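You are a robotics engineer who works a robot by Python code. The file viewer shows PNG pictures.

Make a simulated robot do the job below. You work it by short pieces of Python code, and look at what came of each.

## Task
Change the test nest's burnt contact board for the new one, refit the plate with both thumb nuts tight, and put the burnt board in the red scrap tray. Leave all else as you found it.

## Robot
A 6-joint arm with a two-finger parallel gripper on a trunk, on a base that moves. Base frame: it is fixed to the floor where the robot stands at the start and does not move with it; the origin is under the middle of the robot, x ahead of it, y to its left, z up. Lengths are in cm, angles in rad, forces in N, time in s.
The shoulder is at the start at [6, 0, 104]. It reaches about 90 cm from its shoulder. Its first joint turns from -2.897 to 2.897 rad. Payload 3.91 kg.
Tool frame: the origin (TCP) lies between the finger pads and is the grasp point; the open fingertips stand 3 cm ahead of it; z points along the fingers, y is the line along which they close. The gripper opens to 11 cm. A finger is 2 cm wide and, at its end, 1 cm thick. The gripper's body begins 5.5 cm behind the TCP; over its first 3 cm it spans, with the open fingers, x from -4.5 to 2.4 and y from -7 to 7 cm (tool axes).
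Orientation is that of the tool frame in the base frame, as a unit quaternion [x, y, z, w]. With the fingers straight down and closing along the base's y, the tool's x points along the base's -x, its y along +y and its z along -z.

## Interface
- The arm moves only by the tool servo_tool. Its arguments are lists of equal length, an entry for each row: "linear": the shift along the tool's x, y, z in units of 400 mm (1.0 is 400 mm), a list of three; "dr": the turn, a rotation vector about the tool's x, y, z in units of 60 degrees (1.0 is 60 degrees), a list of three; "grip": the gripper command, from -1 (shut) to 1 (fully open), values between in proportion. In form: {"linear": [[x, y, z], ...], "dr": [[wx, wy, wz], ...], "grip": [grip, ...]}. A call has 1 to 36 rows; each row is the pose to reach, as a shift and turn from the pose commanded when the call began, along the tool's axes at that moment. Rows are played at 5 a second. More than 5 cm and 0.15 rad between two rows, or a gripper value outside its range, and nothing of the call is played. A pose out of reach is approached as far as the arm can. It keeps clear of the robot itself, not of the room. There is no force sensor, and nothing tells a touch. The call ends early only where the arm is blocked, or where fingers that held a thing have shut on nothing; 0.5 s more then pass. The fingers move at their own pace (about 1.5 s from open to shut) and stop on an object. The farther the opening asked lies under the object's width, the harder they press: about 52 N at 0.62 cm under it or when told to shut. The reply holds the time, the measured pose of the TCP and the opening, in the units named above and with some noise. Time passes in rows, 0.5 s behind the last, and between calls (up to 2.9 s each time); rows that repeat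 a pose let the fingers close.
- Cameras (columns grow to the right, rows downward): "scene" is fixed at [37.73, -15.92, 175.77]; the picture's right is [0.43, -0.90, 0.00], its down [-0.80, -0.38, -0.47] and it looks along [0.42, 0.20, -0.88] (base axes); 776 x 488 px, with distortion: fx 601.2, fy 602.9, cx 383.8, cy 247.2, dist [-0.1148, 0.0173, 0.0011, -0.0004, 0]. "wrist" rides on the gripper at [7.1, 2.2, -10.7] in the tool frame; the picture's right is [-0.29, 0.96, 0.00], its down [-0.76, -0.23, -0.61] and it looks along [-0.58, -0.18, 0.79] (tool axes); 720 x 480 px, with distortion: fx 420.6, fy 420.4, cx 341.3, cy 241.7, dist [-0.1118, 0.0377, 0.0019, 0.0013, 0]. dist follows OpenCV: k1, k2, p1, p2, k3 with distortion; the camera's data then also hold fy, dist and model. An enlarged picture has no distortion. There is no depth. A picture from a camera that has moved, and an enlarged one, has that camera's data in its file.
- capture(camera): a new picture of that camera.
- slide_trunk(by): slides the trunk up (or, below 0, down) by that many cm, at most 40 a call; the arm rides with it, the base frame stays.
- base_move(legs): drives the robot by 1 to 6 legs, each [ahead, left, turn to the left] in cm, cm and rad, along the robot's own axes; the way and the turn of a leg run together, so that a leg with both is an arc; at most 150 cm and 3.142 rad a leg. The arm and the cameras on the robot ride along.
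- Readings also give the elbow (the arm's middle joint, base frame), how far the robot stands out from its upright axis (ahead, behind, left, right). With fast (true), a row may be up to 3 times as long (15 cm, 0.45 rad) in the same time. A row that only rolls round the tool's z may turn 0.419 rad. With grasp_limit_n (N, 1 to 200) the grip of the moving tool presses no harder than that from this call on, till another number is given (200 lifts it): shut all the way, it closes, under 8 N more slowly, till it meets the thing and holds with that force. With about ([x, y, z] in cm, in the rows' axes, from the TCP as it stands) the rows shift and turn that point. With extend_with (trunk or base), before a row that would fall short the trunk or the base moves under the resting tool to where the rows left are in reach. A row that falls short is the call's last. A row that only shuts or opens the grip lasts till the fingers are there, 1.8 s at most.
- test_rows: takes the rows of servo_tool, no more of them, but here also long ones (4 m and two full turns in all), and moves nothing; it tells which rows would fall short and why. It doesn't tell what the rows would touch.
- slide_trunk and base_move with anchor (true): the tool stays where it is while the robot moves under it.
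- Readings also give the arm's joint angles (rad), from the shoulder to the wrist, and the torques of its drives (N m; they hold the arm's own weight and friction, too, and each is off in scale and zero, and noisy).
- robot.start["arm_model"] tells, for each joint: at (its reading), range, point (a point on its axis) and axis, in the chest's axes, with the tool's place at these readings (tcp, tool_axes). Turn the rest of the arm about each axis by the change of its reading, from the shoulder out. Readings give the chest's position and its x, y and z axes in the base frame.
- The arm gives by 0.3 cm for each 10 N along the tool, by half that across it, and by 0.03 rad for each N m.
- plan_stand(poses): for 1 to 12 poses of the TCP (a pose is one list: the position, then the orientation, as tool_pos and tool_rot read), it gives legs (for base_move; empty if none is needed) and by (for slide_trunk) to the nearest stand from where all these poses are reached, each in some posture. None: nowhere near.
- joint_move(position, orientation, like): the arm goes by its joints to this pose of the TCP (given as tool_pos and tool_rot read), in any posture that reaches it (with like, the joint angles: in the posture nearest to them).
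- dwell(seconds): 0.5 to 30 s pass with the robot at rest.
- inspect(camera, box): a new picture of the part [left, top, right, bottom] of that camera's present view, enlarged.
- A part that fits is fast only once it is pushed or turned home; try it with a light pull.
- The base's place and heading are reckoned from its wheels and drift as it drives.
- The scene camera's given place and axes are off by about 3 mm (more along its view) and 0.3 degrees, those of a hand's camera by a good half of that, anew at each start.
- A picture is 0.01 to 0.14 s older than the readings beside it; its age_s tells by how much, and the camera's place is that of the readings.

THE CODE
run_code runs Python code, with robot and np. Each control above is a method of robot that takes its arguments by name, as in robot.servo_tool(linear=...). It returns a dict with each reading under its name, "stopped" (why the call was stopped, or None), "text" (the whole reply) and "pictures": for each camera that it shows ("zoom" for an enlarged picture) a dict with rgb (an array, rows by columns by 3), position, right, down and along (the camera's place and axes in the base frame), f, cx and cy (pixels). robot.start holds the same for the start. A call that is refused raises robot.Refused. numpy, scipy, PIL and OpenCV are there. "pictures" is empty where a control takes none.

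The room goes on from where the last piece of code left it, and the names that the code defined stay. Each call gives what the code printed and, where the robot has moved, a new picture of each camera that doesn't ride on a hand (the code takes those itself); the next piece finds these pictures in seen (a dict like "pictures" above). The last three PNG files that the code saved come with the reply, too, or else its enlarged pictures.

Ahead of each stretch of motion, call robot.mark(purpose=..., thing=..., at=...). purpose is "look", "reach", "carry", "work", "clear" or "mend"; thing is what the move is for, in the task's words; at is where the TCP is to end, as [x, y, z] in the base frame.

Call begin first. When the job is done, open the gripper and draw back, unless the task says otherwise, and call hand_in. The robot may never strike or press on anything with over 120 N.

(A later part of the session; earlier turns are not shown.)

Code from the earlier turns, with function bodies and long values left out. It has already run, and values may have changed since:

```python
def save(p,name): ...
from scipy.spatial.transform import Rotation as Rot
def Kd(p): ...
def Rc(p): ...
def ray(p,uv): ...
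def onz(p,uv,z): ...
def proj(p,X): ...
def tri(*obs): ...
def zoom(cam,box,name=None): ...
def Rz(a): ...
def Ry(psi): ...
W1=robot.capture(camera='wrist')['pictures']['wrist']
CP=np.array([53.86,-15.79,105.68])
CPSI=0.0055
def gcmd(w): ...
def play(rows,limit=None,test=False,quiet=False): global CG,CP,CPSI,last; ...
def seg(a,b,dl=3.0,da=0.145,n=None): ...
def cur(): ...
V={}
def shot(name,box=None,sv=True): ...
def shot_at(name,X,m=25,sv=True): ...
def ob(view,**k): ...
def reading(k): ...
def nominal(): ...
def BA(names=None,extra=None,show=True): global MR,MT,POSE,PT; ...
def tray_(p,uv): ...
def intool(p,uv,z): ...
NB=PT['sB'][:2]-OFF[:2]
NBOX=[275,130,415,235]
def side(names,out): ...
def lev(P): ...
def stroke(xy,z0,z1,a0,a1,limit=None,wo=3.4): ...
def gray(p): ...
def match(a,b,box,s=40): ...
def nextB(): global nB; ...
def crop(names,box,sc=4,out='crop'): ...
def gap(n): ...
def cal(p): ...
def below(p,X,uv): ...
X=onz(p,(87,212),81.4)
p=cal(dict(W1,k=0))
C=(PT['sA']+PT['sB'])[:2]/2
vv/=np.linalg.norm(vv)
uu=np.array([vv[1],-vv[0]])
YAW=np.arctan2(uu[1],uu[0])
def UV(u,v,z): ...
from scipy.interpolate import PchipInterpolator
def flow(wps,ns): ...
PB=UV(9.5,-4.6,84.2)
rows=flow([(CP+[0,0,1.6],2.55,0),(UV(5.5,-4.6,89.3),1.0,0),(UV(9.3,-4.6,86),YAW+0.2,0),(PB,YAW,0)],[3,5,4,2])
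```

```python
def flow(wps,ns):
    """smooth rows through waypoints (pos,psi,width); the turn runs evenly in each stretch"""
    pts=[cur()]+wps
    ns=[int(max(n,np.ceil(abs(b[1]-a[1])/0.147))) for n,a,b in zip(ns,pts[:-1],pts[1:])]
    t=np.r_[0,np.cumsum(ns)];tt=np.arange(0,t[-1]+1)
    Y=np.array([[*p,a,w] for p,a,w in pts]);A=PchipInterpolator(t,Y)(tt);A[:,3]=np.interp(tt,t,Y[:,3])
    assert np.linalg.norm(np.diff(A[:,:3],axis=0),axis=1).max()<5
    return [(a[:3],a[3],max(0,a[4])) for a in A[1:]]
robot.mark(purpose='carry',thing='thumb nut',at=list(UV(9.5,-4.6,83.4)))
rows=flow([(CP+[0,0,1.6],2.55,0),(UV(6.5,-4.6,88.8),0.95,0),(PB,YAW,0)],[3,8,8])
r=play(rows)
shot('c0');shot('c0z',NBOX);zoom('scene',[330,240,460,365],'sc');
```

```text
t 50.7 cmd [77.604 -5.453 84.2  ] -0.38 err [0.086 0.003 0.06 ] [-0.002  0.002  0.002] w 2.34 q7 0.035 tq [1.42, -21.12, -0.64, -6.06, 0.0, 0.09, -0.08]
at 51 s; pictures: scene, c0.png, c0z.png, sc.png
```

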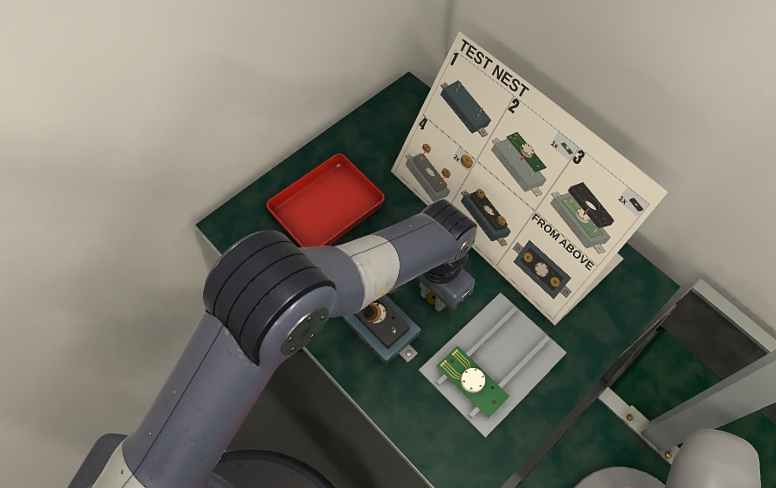

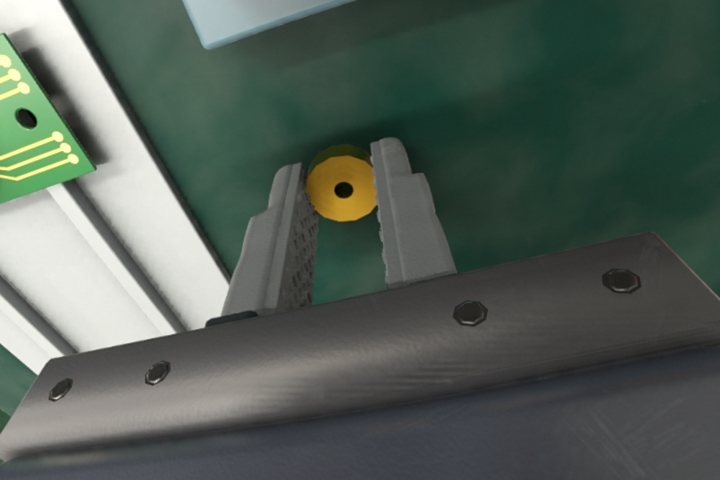

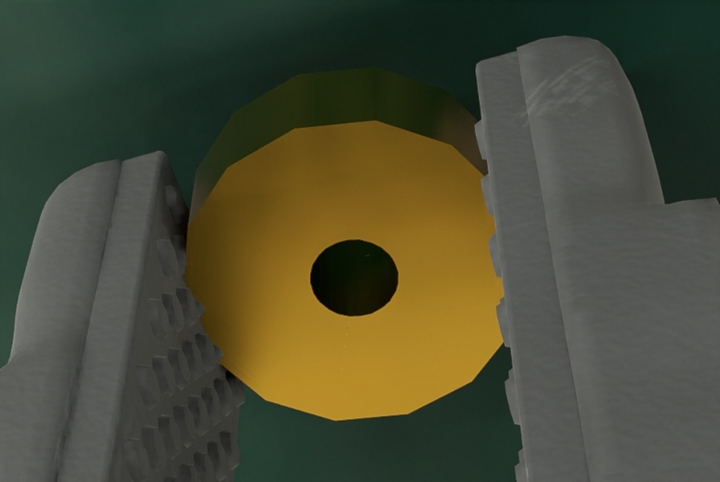

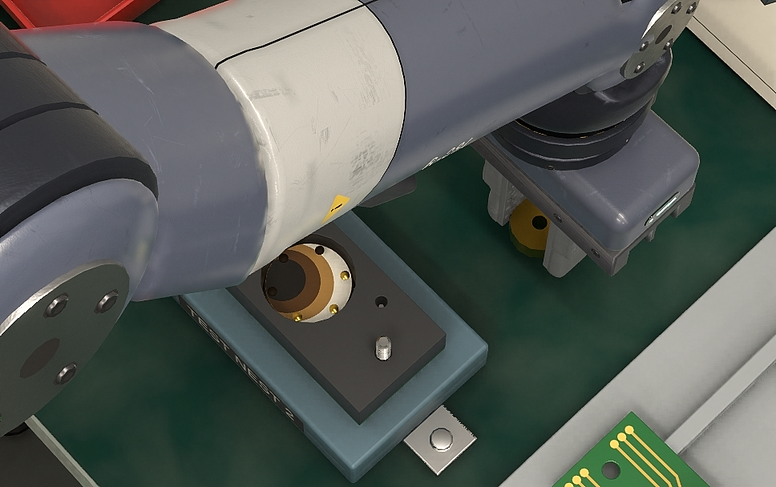

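```python
PB=UV(9.5,-4.6,83.28)
r=play([(PB+[0,0,.4],YAW,0),(PB+[0,0,.1],YAW,0),(PB,YAW,0)])
shot('c1z',NBOX,sv=False)
robot.mark(purpose='clear',thing='thumb nut',at=list(PB))
r=play([(PB,YAW,3.8)])
shot('c2z',NBOX,sv=False);shot('c2',sv=False);side(['c1z','c2z'],'cmp')
print(match('c1z','c2z',(290,220,420,335)))
```

```text
t 51.7 cmd [77.604 -5.453 83.28 ] -0.38 err [-0.004 -0.087 -0.03 ] [-0.002  0.002  0.004] w 2.34 q7 0.035 tq [0.67, -21.61, -1.03, -5.34, -0.01, -0.07, -0.02]
t 52.3 cmd [77.604 -5.453 83.28 ] -0.38 err [-0.004  0.083 -0.05 ] [-0.002  0.002  0.004] w 3.85 q7 0.035 tq [0.97, -21.0, -1.0, -5.96, 0.03, 0.0, 0.01]
[5.45  2.044 0.994]
at 52 s; pictures: scene, cmp.png
```

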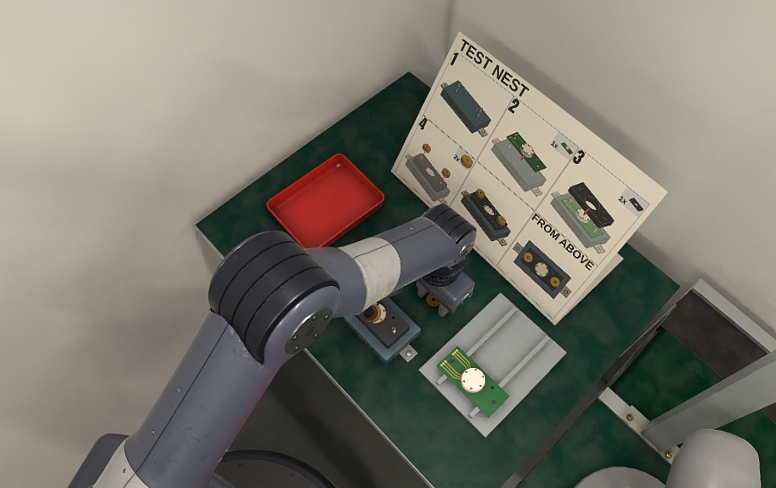

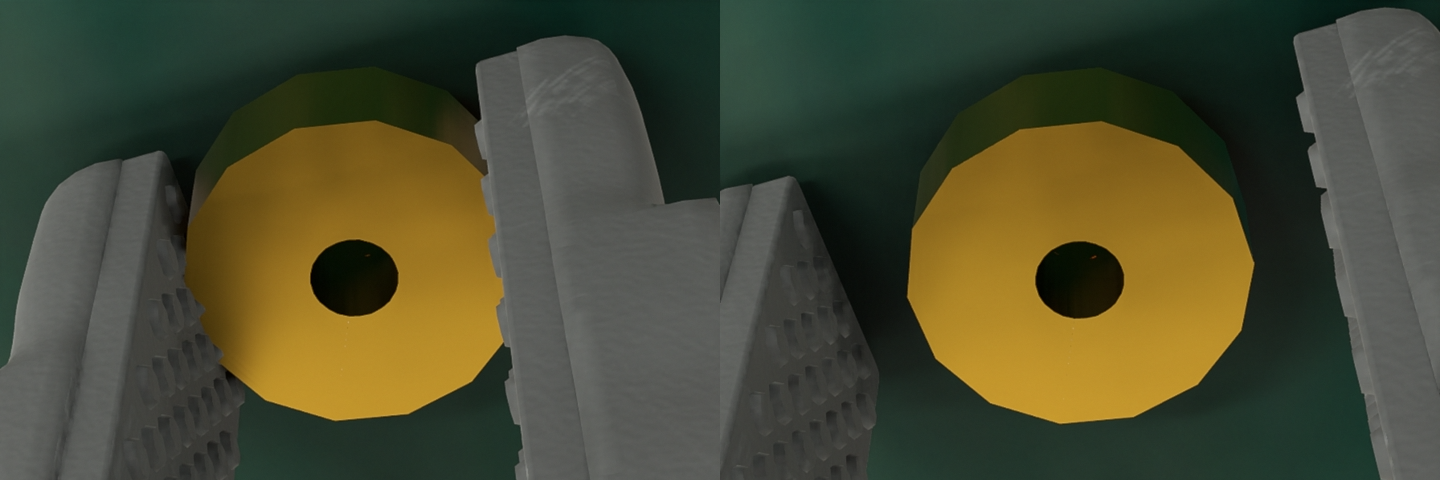

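```python
NA=PT['sA'][:2]-np.array([-0.02,0.07])
robot.mark(purpose='reach',thing='thumb nut',at=[*NA,87.3])
rows=flow([(CP+[0,0,2.6],YAW-0.25,3.8),(UV(4.5,0.3,89.6),-1.55,3.8),([*NA,89.2],-2.6,3.8),([*NA,87.27],-2.99,3.8)],[3,6,6,3])
r=play(rows)
shot('d0',sv=True);shot('d0z',NBOX);
print(gap('d0z'))
```

```text
t 56.9 cmd [72.222  6.567 87.27 ] -2.99 err [ 0.048  0.103 -0.06 ] [-0.     0.006 -0.003] w 3.85 q7 2.852 tq [1.24, -17.63, -0.94, -4.76, -0.07, -0.09, -0.04]
(np.float64(12.132798767369195), np.float64(317.0811793341708))
at 57 s; pictures: scene, d0.png, d0z.png
```

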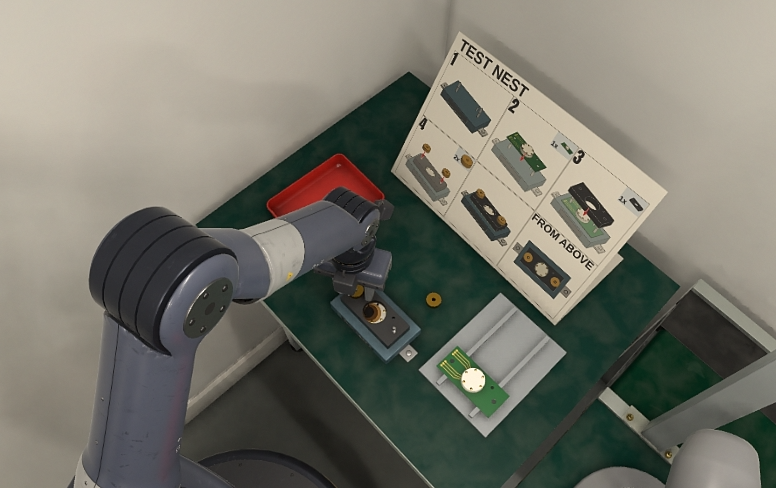

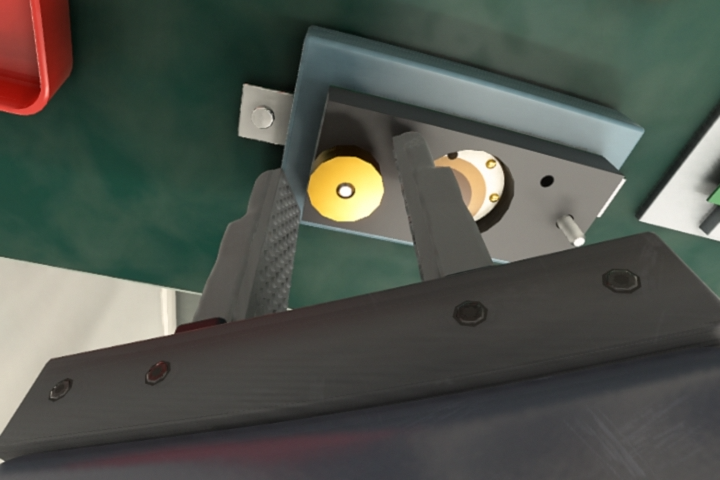

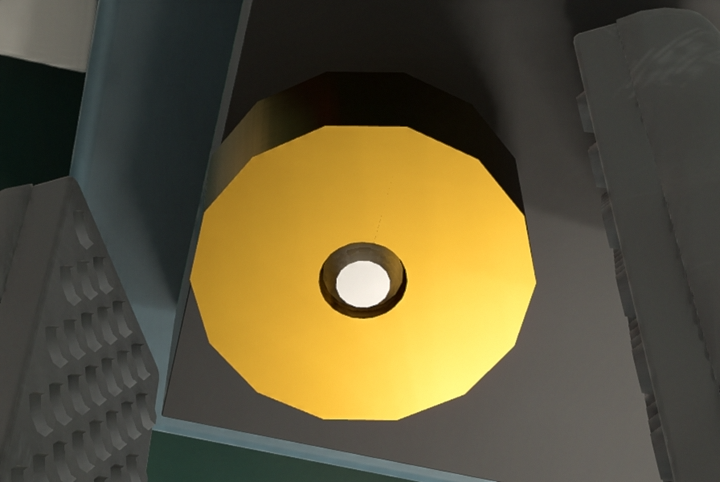

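```python
print(intool(V['d0z'],(363,284),1.78))
shot('d0t',[0,0,160,130],sv=False);shot('d0B',[520,150,640,260],sv=False)
robot.mark(purpose='work',thing='thumb nut',at=[*NA,87.4])
rows=[(CP.copy(),CPSI,0)];rows+=seg(rows[-1],([*NA,87.39],2.75,0),da=0.385)
r=play(rows,limit=40);nA=1;shot('A1',NBOX,sv=False);print(gap('A1'))
def nextA():
    global nA
    z0=87.27+0.0914*nA
    robot.mark(purpose='work',thing='thumb nut',at=[*NA,z0+0.2])
    stroke(NA,z0,z0+(0.21 if nA>=2 else 0.15),-2.99,2.75,limit=25);nA+=1
    shot(f'A{nA}',NBOX,sv=False)
if abs(gap('A1')[0]-gap('d0z')[0]-5.8)<1.5:
    for _ in range(3):
        nextA();d=gap(f'A{nA}')[0]-gap(f'A{nA-1}')[0];print(nA,gap(f'A{nA}'),d)
        if abs(d-5.8)>1.5: break
side([f'A{max(1,nA-1)}',f'A{nA}'],'cmp')
```

```text
[-0.061  0.083  1.78 ]
t 61.2 cmd [72.222  6.567 87.39 ] 2.75 err [ 0.038 -0.077 -0.04 ] [ 0.004 -0.001 -0.001] w 2.33 q7 -2.897 tq [0.06, -17.96, -1.13, -6.36, 0.17, -0.52, -0.04]
(np.float64(17.648355002476478), np.float64(316.5291883358098))
t 68.9 cmd [72.222  6.567 87.511] 2.75 err [ 0.008  0.023 -0.071] [-0.002  0.     0.001] w 2.31 q7 -2.892 tq [-0.28, -17.1, -0.93, -5.22, 0.63, -0.22, 0.0]
2 (np.float64(23.652502068307967), np.float64(316.2076837641357)) 6.004147065831489
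t 76.4 cmd [72.222  6.567 87.663] 2.75 err [ 0.028  0.023 -0.223] [-0.007  0.004  0.001] w 2.31 q7 -2.887 tq [-0.67, -19.14, -1.09, -5.95, 0.58, -0.12, -0.09]
3 (np.float64(29.418844752813413), np.float64(323.44140114379087)) 5.766342684505446
t 84.3 cmd [72.222  6.567 87.754] 2.75 err [-0.002  0.053 -0.164] [-0.005  0.003  0.001] w 2.31 q7 -2.89 tq [-1.03, -18.77, -0.79, -7.04, 0.51, -0.13, -0.03]
4 (np.float64(36.13089155568889), np.float64(319.16790272887323)) 6.712046802875477
at 84 s; pictures: scene, cmp.png
```

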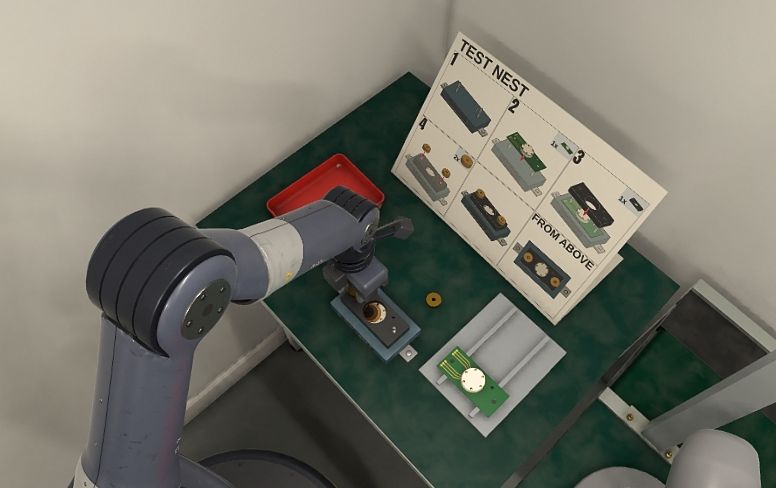

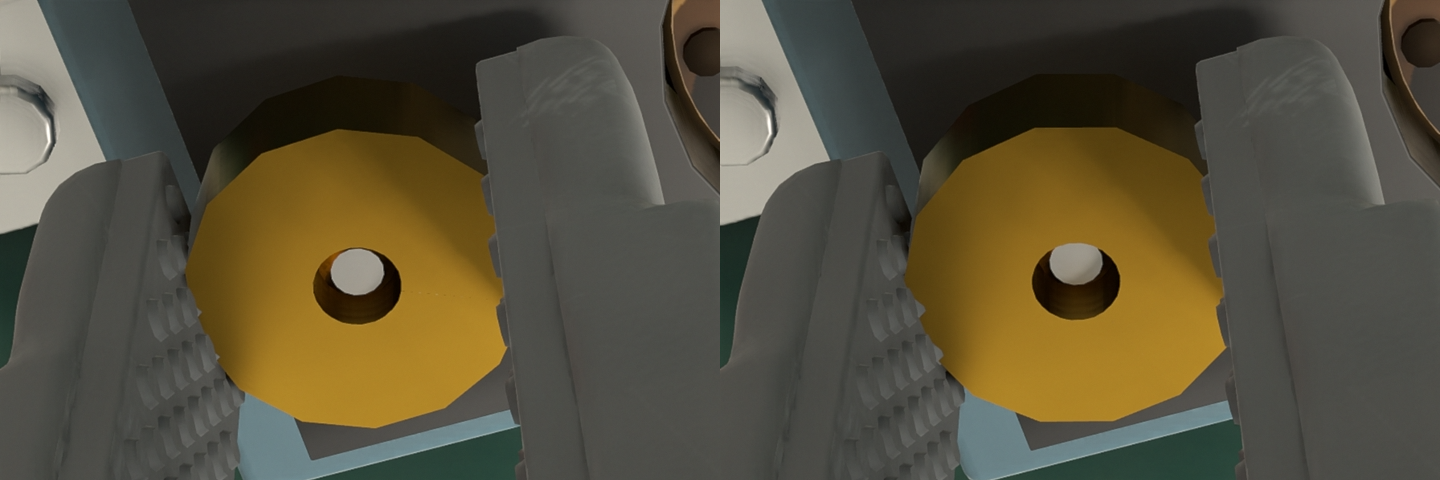

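```python
robot.mark(purpose='work',thing='thumb nut',at=[*NA,88.05])
z0=87.27+0.0914*4
rows=[(CP.copy(),CPSI,3.4)]
rows+=seg(rows[-1],([*NA,z0],-2.99,3.4),da=0.412)
rows+=[rows[-1],(np.array([*NA,z0]),-2.99,0)]
rows+=seg(rows[-1],([*NA,z0+0.21],2.75,0),da=0.412)
rows+=[(np.array([*NA,z0+0.42]),2.75,0)]
r=play(rows);nA=5;shot('A5',NBOX,sv=False);side(['A4','A5'],'cmp')
```

```text
t 92.2 cmd [72.222  6.567 88.056] 2.75 err [-0.122  0.033 -0.046] [-0.002  0.002  0.005] w 2.31 q7 -2.894 tq [0.48, -17.44, -1.11, -5.67, 0.07, 0.04, 0.01]
at 92 s; pictures: scene, cmp.png
```

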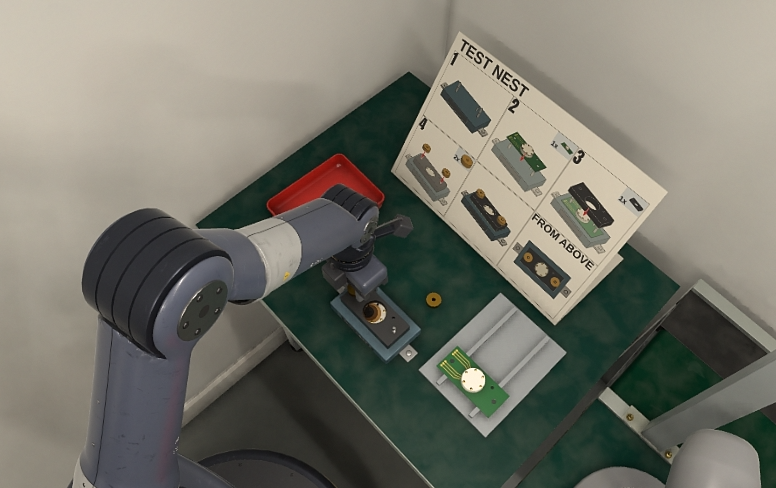

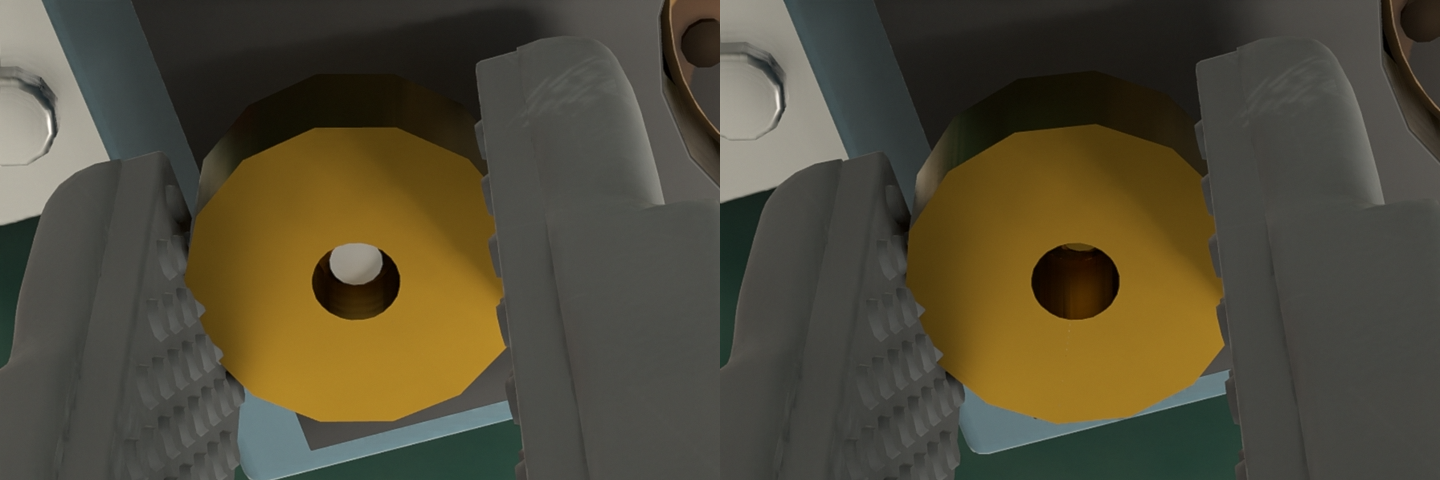

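```python
PA=UV(9.5,3.5,83.28);PSA=1.75
robot.mark(purpose='carry',thing='thumb nut',at=list(PA))
rows=flow([(CP+[0,0,1.7],2.75,0),(UV(7,3.8,88.6),2.15,0),(PA+[0,0,0.8],PSA,0),(PA,PSA,0)],[3,4,4,2])
r=play(rows);shot('e1z',NBOX,sv=False)
robot.mark(purpose='clear',thing='thumb nut',at=list(PA))
r=play([(PA,PSA,3.8)])
shot('e2z',NBOX,sv=False);shot('e2');side(['e1z','e2z'],'cmp')
print(match('e1z','e2z',(290,220,420,335)))
```

```text
t 95.2 cmd [80.608  2.07  83.28 ] 1.75 err [-0.058  0.07   0.09 ] [ 0.003 -0.003 -0.001] w 2.31 q7 -1.953 tq [1.74, -21.8, -1.06, -5.6, 0.08, 0.01, -0.03]
t 95.7 cmd [80.608  2.07  83.28 ] 1.75 err [ 0.032  0.17  -0.06 ] [ 0.006  0.001 -0.001] w 3.85 q7 -1.953 tq [0.74, -21.43, -1.0, -5.99, 0.0, 0.04, -0.02]
[ 1.039 10.829  0.997]
at 96 s; pictures: scene, e2.png, cmp.png
```

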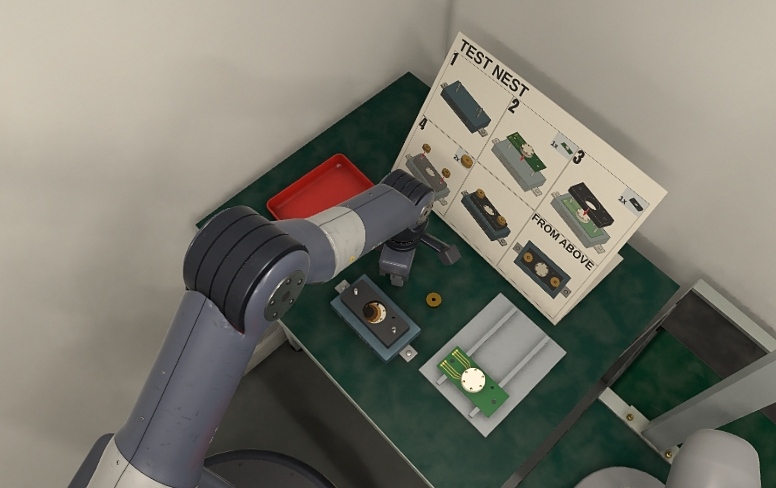

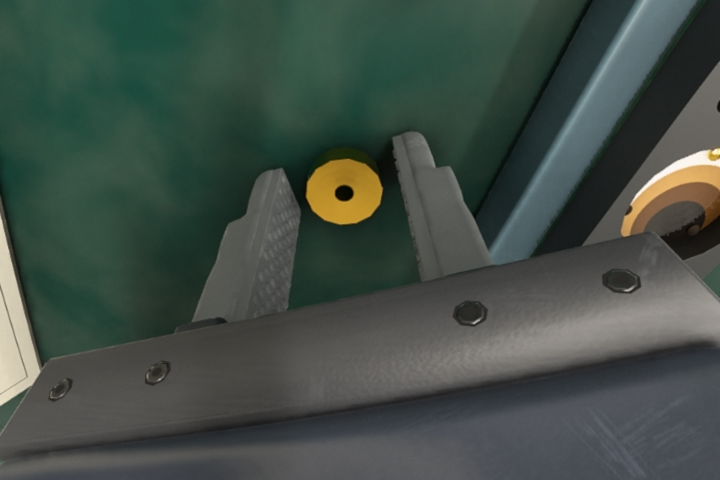

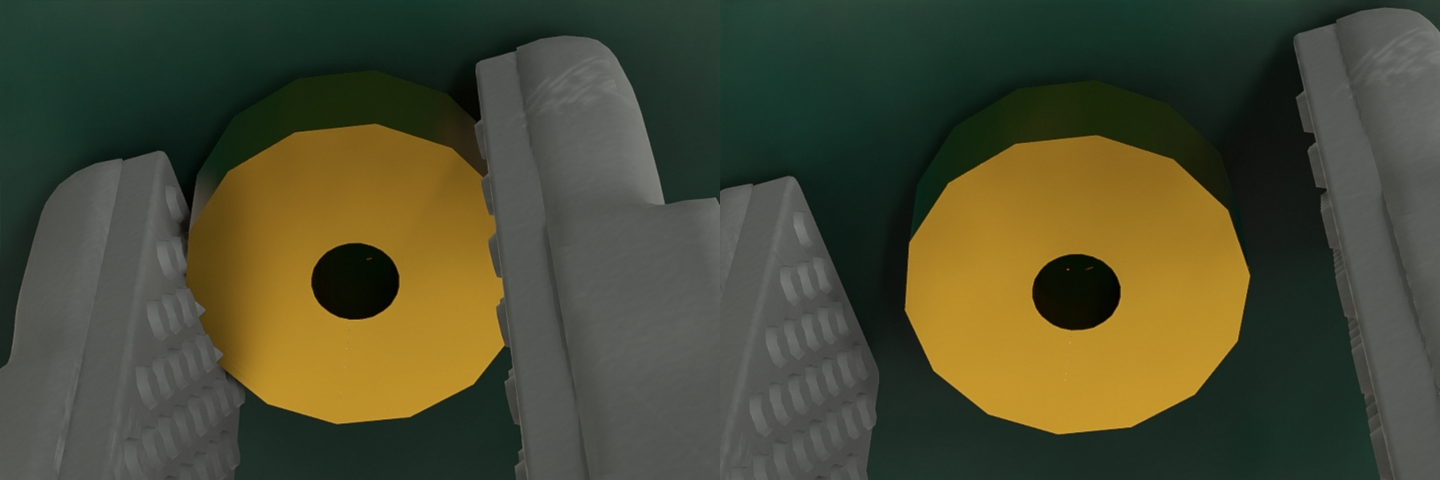

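```python
PS=YAW+np.pi/2
G=np.array([C[0]+0.02,C[1]-0.06,85.98])
robot.mark(purpose='reach',thing='plate',at=list(G))
rows=flow([(CP+[0,0,2.8],PSA-0.1,4.2),(UV(5,1.6,89.4),1.42,5.6),(G+[0,0,2.6],PS,6.6),(G,PS,6.6)],[3,3,4,3])
r=play(rows)
PBOX=[205,10,485,290]
shot('f0');shot('f0z',[235,5,445,145]);shot('f0y',[255,170,465,310]);
```

```text
t 98.7 cmd [70.508  2.282 85.98 ] 1.191 err [ 0.002  0.138 -0.15 ] [0.    0.    0.003] w 6.52 q7 -1.433 tq [1.42, -17.74, -0.69, -4.8, 0.07, -0.05, -0.03]
at 99 s; pictures: scene, f0.png, f0z.png, f0y.png
```

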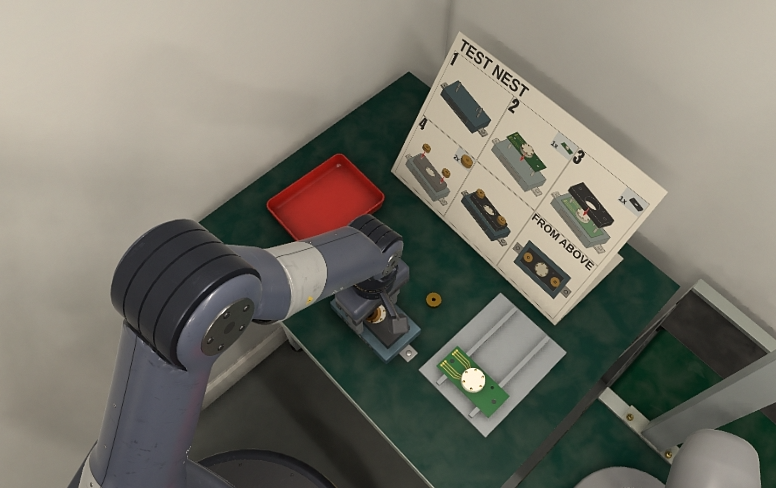

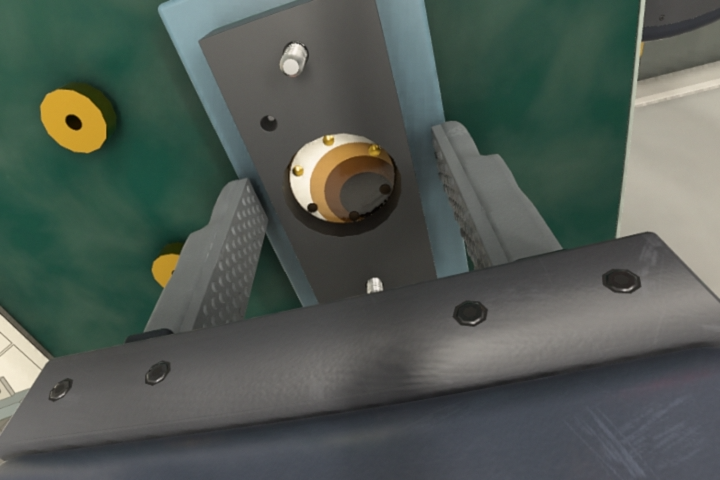

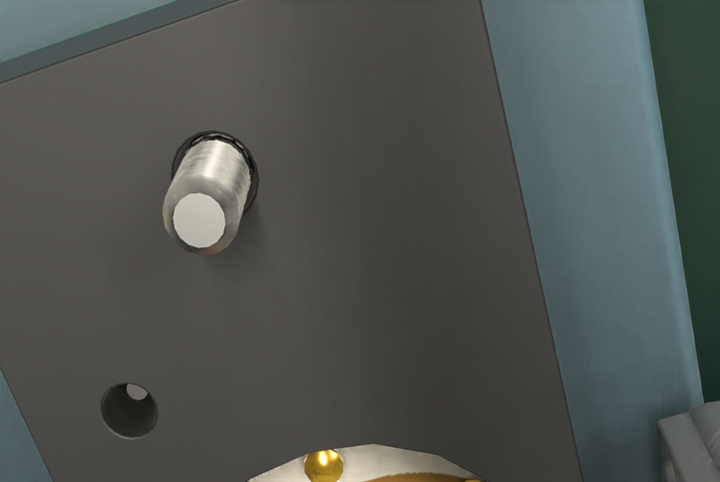

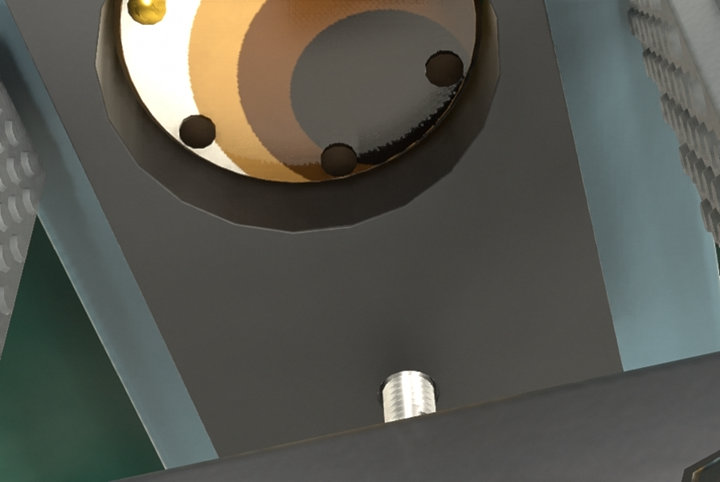

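```python
zt=cal(V['f0z'])['TP'][2]-84.07;print(zt)
for v_,uv in [('f0z',(215,175)),('f0z',(130,410)),('f0z',(481,0)),('f0z',(582,480)),('f0z',(0,370)),('f0y',(623,371)),('f0y',(218,458)),('f0y',(409,395))]: print(v_,intool(V[v_],uv,zt))
print('stud',intool(V['f0z'],(199,220),zt-1.37))
eL=intool(V['f0y'],(218,458),zt)[1];eR=intool(V['f0y'],(623,371),zt)[1]
assert abs(eL+eR)/2<0.15
robot.mark(purpose='reach',thing='plate',at=list(G))
r=play([(CP.copy(),CPSI,0)],limit=25)
shot('f1',sv=False);shot('f1z',[235,5,445,145]);shot('f1y',[255,170,465,310]);shot('f1n',[150,0,330,120],sv=False);
```

```text
1.7571850846422166
f0z [4.716 0.02  1.757]
f0z [ 2.99  -1.498  1.757]
f0z [5.325 2.527 1.757]
f0z [1.043 2.495 1.757]
f0z [ 3.701 -2.515  1.757]
f0y [-4.937  2.478  1.757]
f0y [-4.945 -2.553  1.757]
f0y [-4.589 -0.027  1.757]
stud [4.696 0.014 0.387]
t 100.0 cmd [70.508  2.282 85.98 ] 1.191 err [-0.148  0.088 -0.03 ] [-0.001  0.002  0.003] w 4.93 q7 -1.431 tq [1.87, -18.36, -1.07, -5.15, -0.02, 0.1, -0.02]
at 100 s; pictures: scene, f1z.png, f1y.png
```

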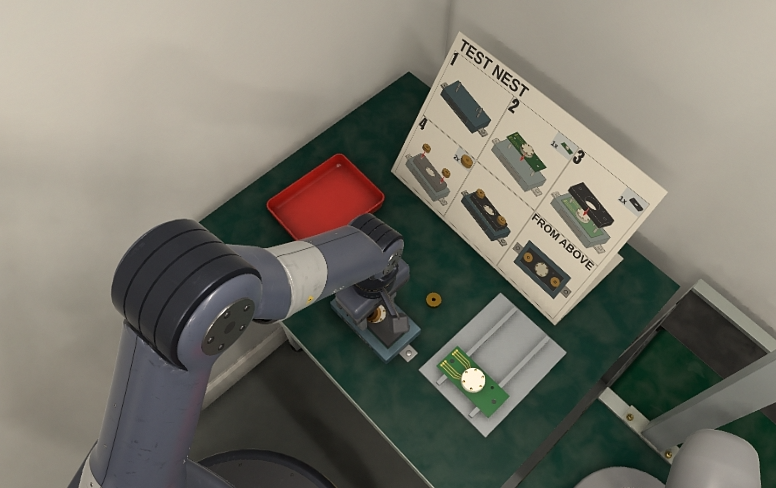

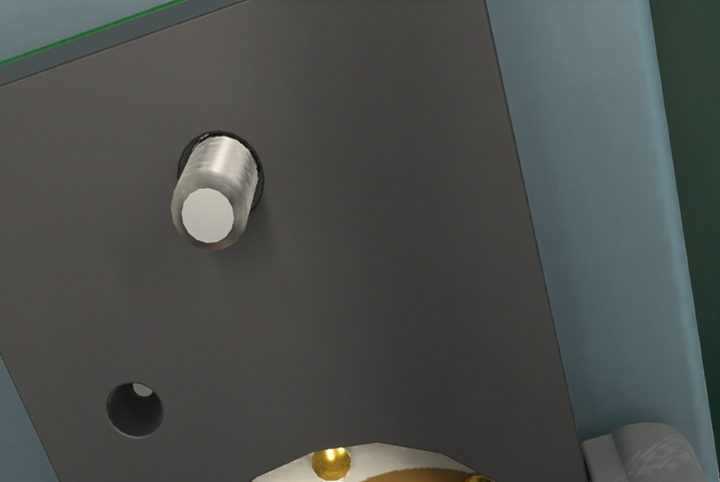

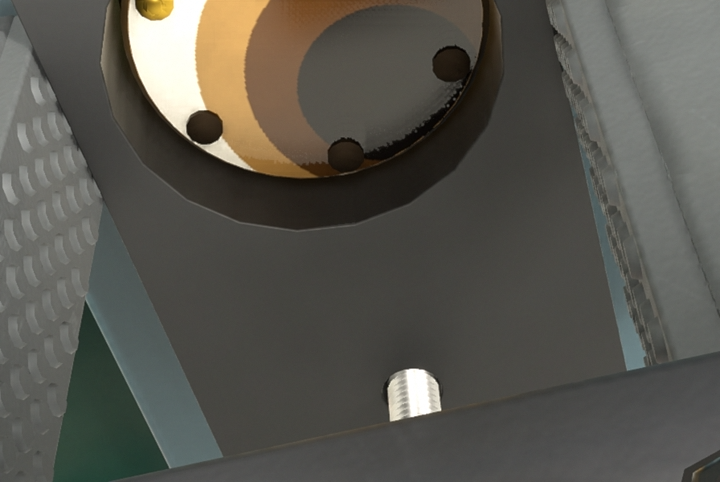

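```python
PP=np.array([76.4,-20.3,84.98])
robot.mark(purpose='carry',thing='plate',at=list(PP))
r=play([(G+[0,0,z],PS,0) for z in (0.3,0.8,1.4,2.1,2.8,3.4)])
shot('f2');shot('f2z',[235,5,445,145]);shot('f2y',[255,170,465,310]);shot('f2n',[150,0,330,120],sv=False);
```

```text
t 101.6 cmd [70.508  2.282 89.38 ] 1.191 err [0.122 0.138 0.04 ] [-0.001  0.002  0.005] w 4.93 q7 -1.429 tq [1.31, -17.65, -0.72, -5.79, 0.01, 0.02, -0.02]
at 102 s; pictures: scene, f2.png, f2z.png, f2y.png
```

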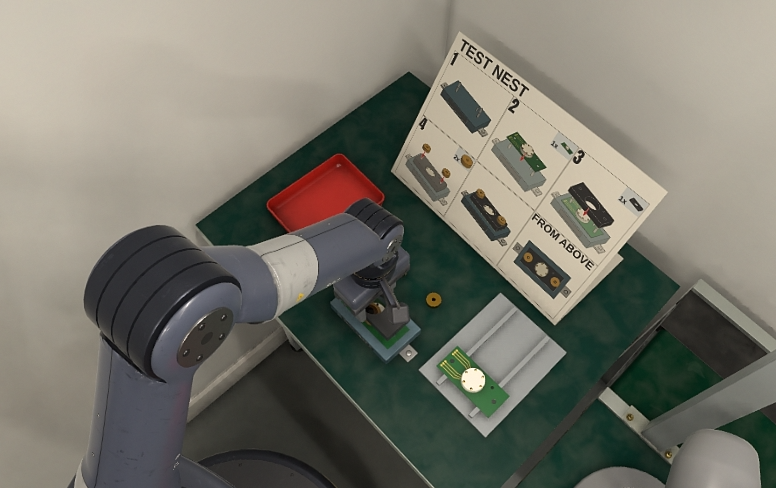

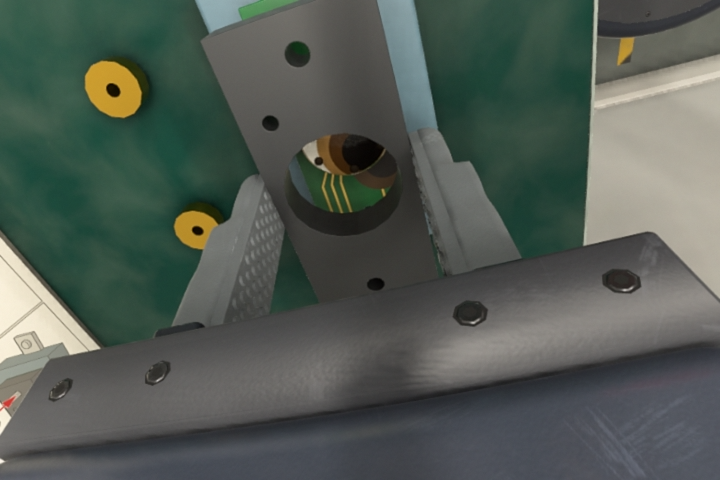

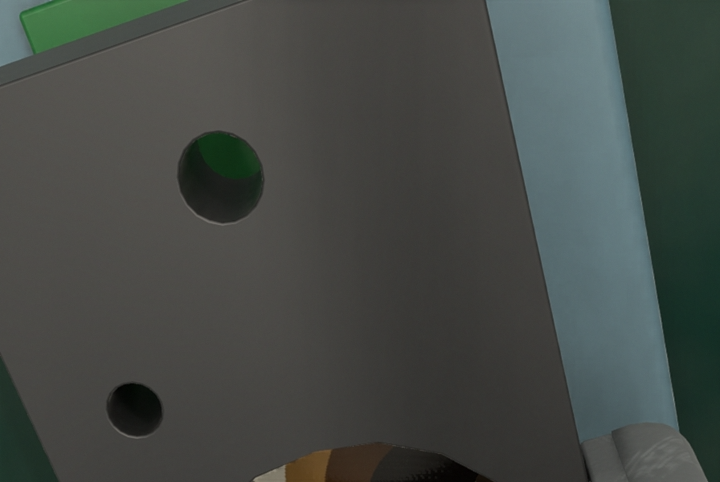

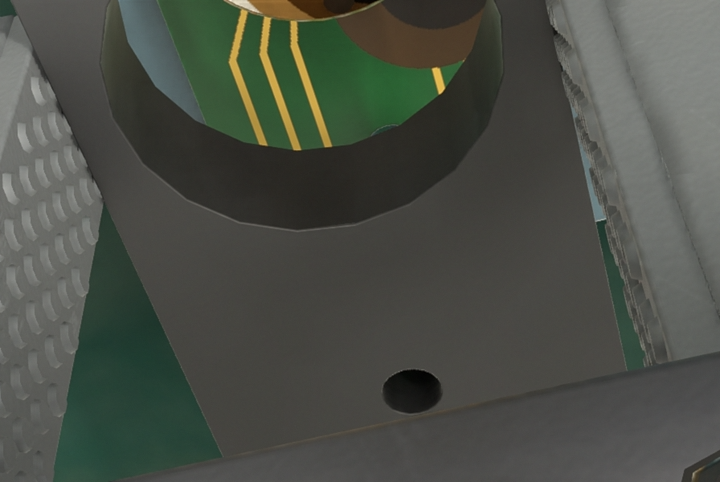

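```python
shot('f2t',[60,40,260,270],sv=False);shot('f2w',[260,115,430,245],sv=False)
rows=flow([(UV(3.5,-2,90.1),PS,0),(UV(11.5,-14,89.5),PS,0),(PP+[0,0,1.2],PS,0),(PP,PS,0)],[3,5,4,3])
r=play(rows);shot('g1z',[235,5,445,145],sv=False)
robot.mark(purpose='clear',thing='plate',at=list(PP))
r=play([(PP,PS,6.4)])
shot('g2z',[235,5,445,145],sv=False);shot('g2');side(['g1z','g2z'],'cmp')
print(match('f2z','g1z',(95,370,175,450)),match('g1z','g2z',(95,370,175,450)))
zoom('scene',[330,268,425,370],'sc');
```

```text
t 104.9 cmd [ 76.4  -20.3   84.98] 1.191 err [-0.03  0.01 -0.03] [-0.001  0.004  0.003] w 4.93 q7 -1.775 tq [0.86, -24.02, -0.97, -6.39, 0.02, -0.05, -0.06]
t 105.6 cmd [ 76.4  -20.3   84.98] 1.191 err [-0.08  0.01 -0.21] [-0.001  0.004  0.003] w 6.43 q7 -1.775 tq [1.25, -23.04, -1.16, -6.51, -0.07, -0.11, -0.06]
[0.182 0.038 0.982] [6.62  1.154 0.994]
at 106 s; pictures: scene, g2.png, cmp.png, sc.png
```

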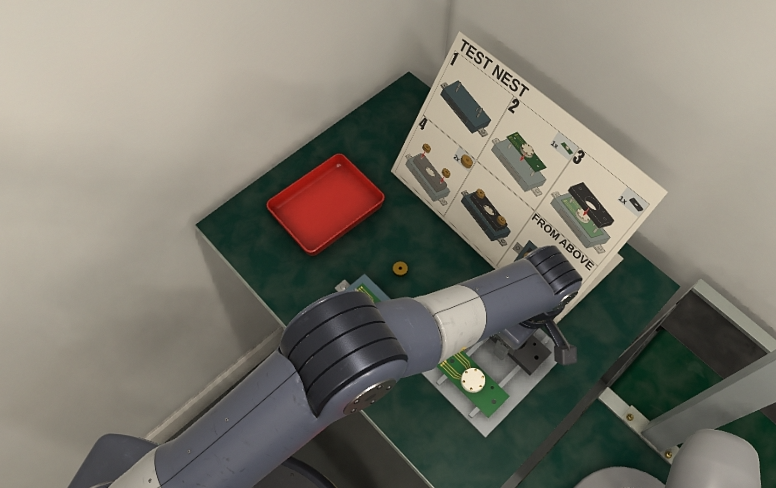

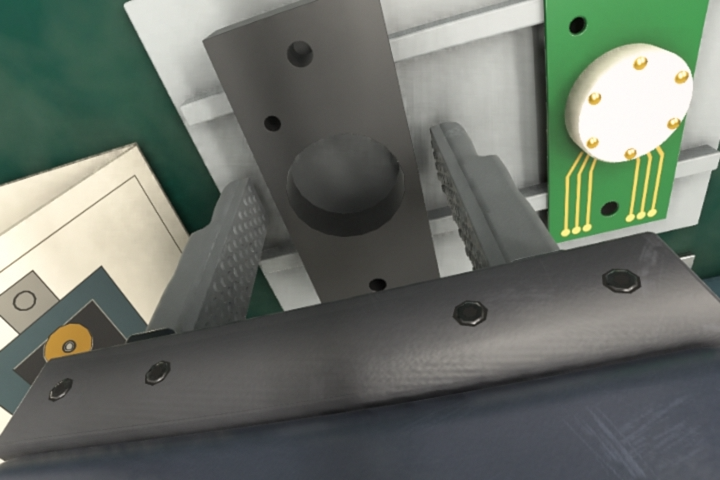

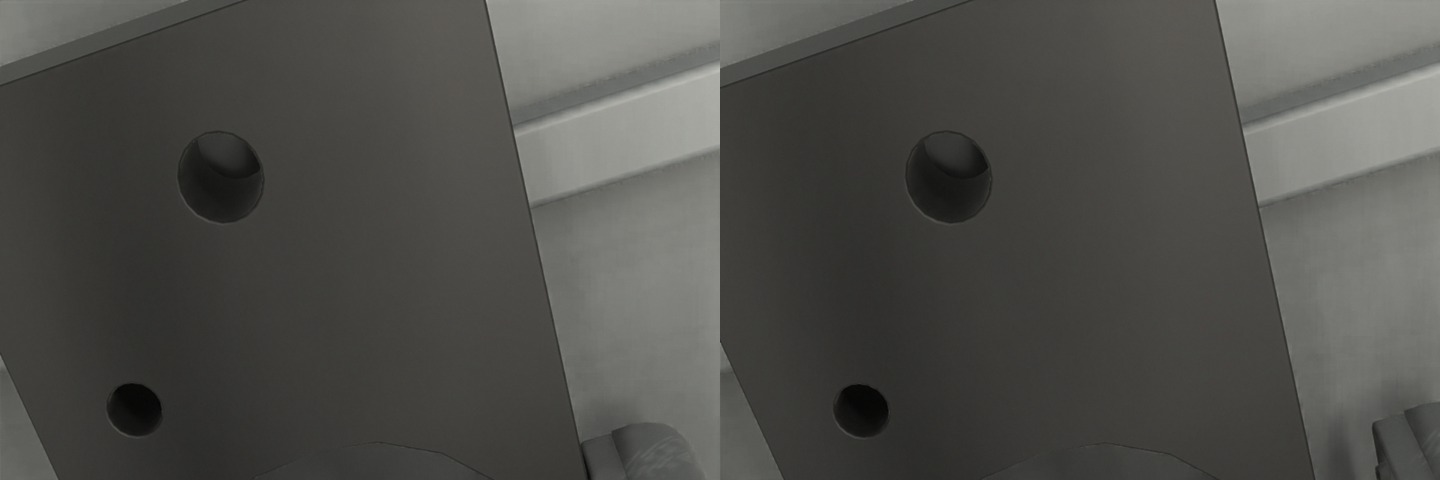

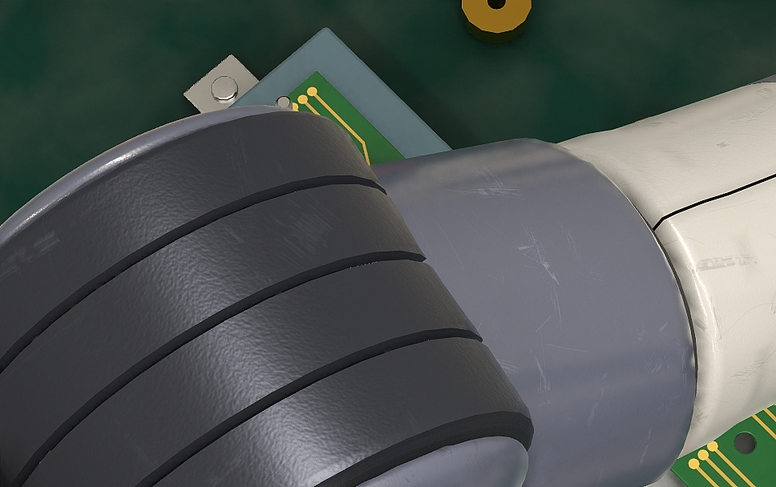

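```python
shot('g2b',[535,0,720,250])
GB=np.array([G[0],G[1],85.70])
robot.mark(purpose='reach',thing='burnt contact board',at=list(GB))
rows=flow([(PP+[0,0,2.6],PS,6.4),(UV(7.5,-12,90.0),PS,5.9),(GB+[0.2,-0.5,3.3],PS,5.3),(GB,PS,5.2)],[3,4,5,4])
r=play(rows)
shot('h0');shot('h0z',[235,5,445,145],sv=False);shot('h0y',[255,170,465,310],sv=False);side(['h0z','h0y'],'cmp')
```

```text
t 109.3 cmd [70.508  2.282 85.7  ] 1.191 err [-0.008  0.088  0.1  ] [-0.002 -0.004  0.003] w 5.35 q7 -1.431 tq [1.0, -15.91, -1.05, -4.92, 0.05, -0.07, -0.04]
at 109 s; pictures: scene, g2b.png, h0.png, cmp.png
```

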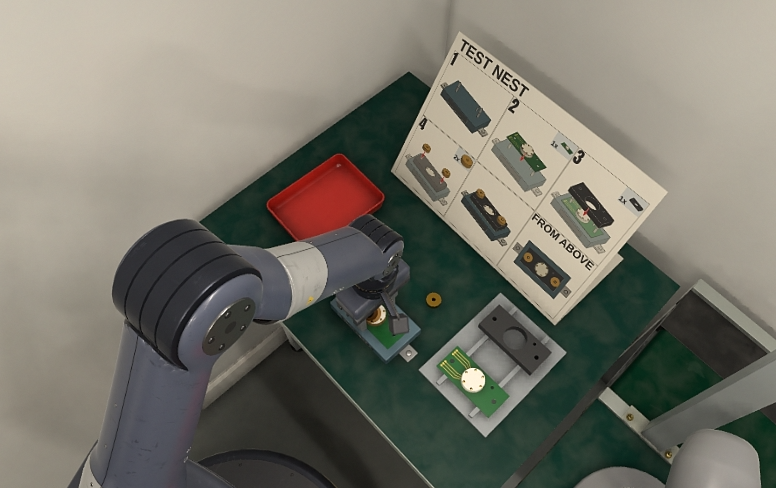

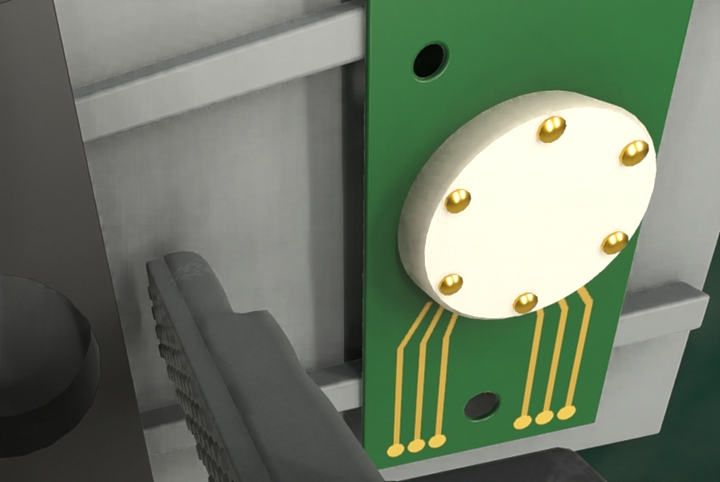

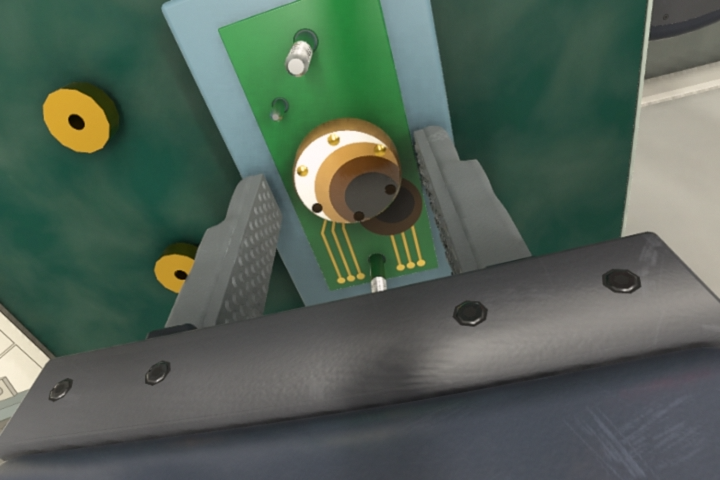

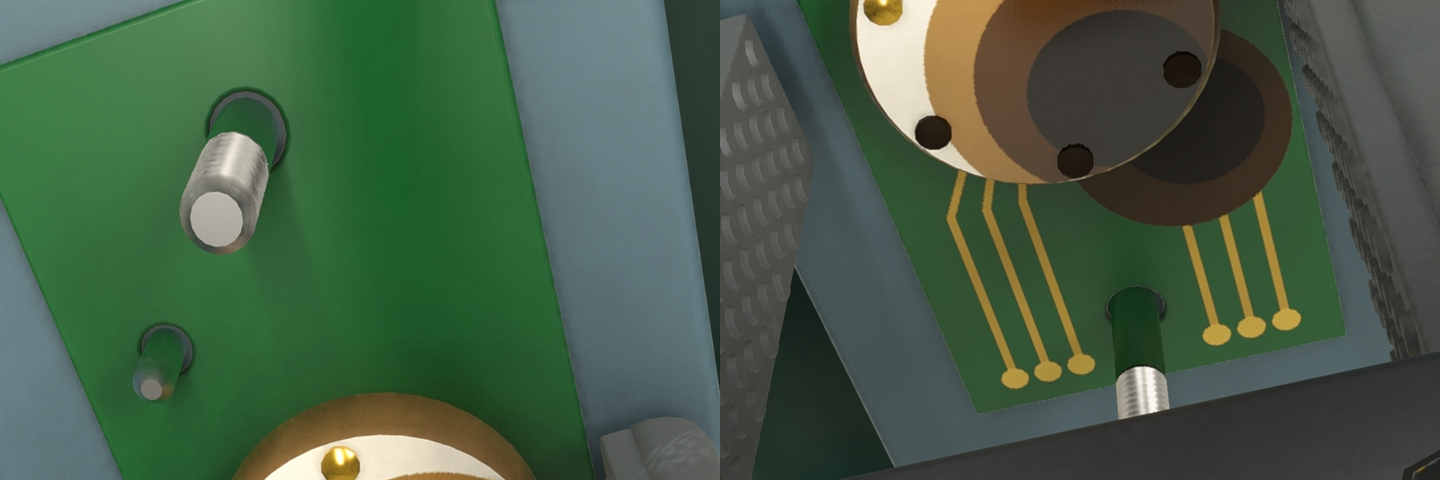

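```python
for zt in (3.2,3.3,3.4):
    a=intool(V['h0z'],(248,131),zt);b=intool(V['h0y'],(416,307),zt);print(zt,a,b,np.linalg.norm(a-b),intool(V['h0z'],(167,350),zt))
print(cal(V['h0z'])['TP'])
print('boss base',intool(V['h0z'],(390,393),3.3),[intool(V['h0z'],(390,435),z) for z in (2.2,2.4,2.6)])
print('stud',intool(V['h0z'],(217,219),0.3),'pin',[intool(V['h0z'],(151,389),z) for z in (1.8,2.0,2.2)])
print('hole dia',np.linalg.norm(intool(V['h0z'],(206,128),3.3)-intool(V['h0z'],(290,134),3.3)),np.linalg.norm(intool(V['h0z'],(139,348),3.3)-intool(V['h0z'],(194,352),3.3)))
```

```text
3.2 [4.724 0.214 3.2  ] [-4.478  0.182  3.2  ] 9.202364147479951 [ 3.011 -1.296  3.2  ]
3.3 [4.708 0.201 3.3  ] [-4.561  0.168  3.3  ] 9.268478762320875 [ 2.983 -1.321  3.3  ]
3.4 [4.692 0.187 3.4  ] [-4.643  0.154  3.4  ] 9.334593377161795 [ 2.954 -1.345  3.4  ]
[70.543  2.309 85.785]
boss base [1.869 0.781 3.3  ] [array([1.858, 0.765, 2.2  ]), array([1.778, 0.744, 2.4  ]), array([1.699, 0.723, 2.6  ])]
stud [4.68  0.166 0.3  ] pin [array([ 3.11 , -1.239,  1.8  ]), array([ 3.048, -1.292,  2.   ]), array([ 2.985, -1.346,  2.2  ])]
hole dia 0.7974662893155009 0.5725063604976895
at 109 s; pictures: none, as the robot has not moved
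```

```python
def tl(dx,dy,dz=0): return Ry(CPSI).apply([dx,dy,dz])
GB=CP+tl(0.03,0.14,0.03)
robot.mark(purpose='reach',thing='burnt contact board',at=list(GB))
r=play([(GB,PS,4.7),(GB,PS,0)],limit=20)
shot('h1',sv=False);shot('h1z',[235,5,445,145],sv=False);shot('h1y',[255,170,465,310],sv=False);side(['h1z','h1y'],'cmp1')
assert 3.0<r['grip_width']<4.2
robot.mark(purpose='carry',thing='burnt contact board',at=[86.6,19.9,84])
r=play([(GB+[0,0,z],PS,0) for z in (0.3,0.8,1.4,2.1,2.8,3.5)])
shot('h2');shot('h2z',[235,5,445,145],sv=False);shot('h2y',[255,170,465,310],sv=False);side(['h2z','h2y'],'cmp2')
```

```text
t 110.5 cmd [70.366  2.306 85.67 ] 1.191 err [0.054 0.034 0.03 ] [-0.002 -0.004  0.003] w 3.72 q7 -1.431 tq [1.89, -16.27, -1.07, -4.58, -0.15, 0.01, -0.11]
t 112.3 cmd [70.366  2.306 89.17 ] 1.191 err [ 0.014  0.004 -0.01 ] [-0.003 -0.002  0.003] w 3.72 q7 -1.429 tq [1.41, -16.45, -1.24, -5.73, 0.05, -0.01, -0.03]
at 112 s; pictures: scene, cmp1.png, h2.png, cmp2.png
```

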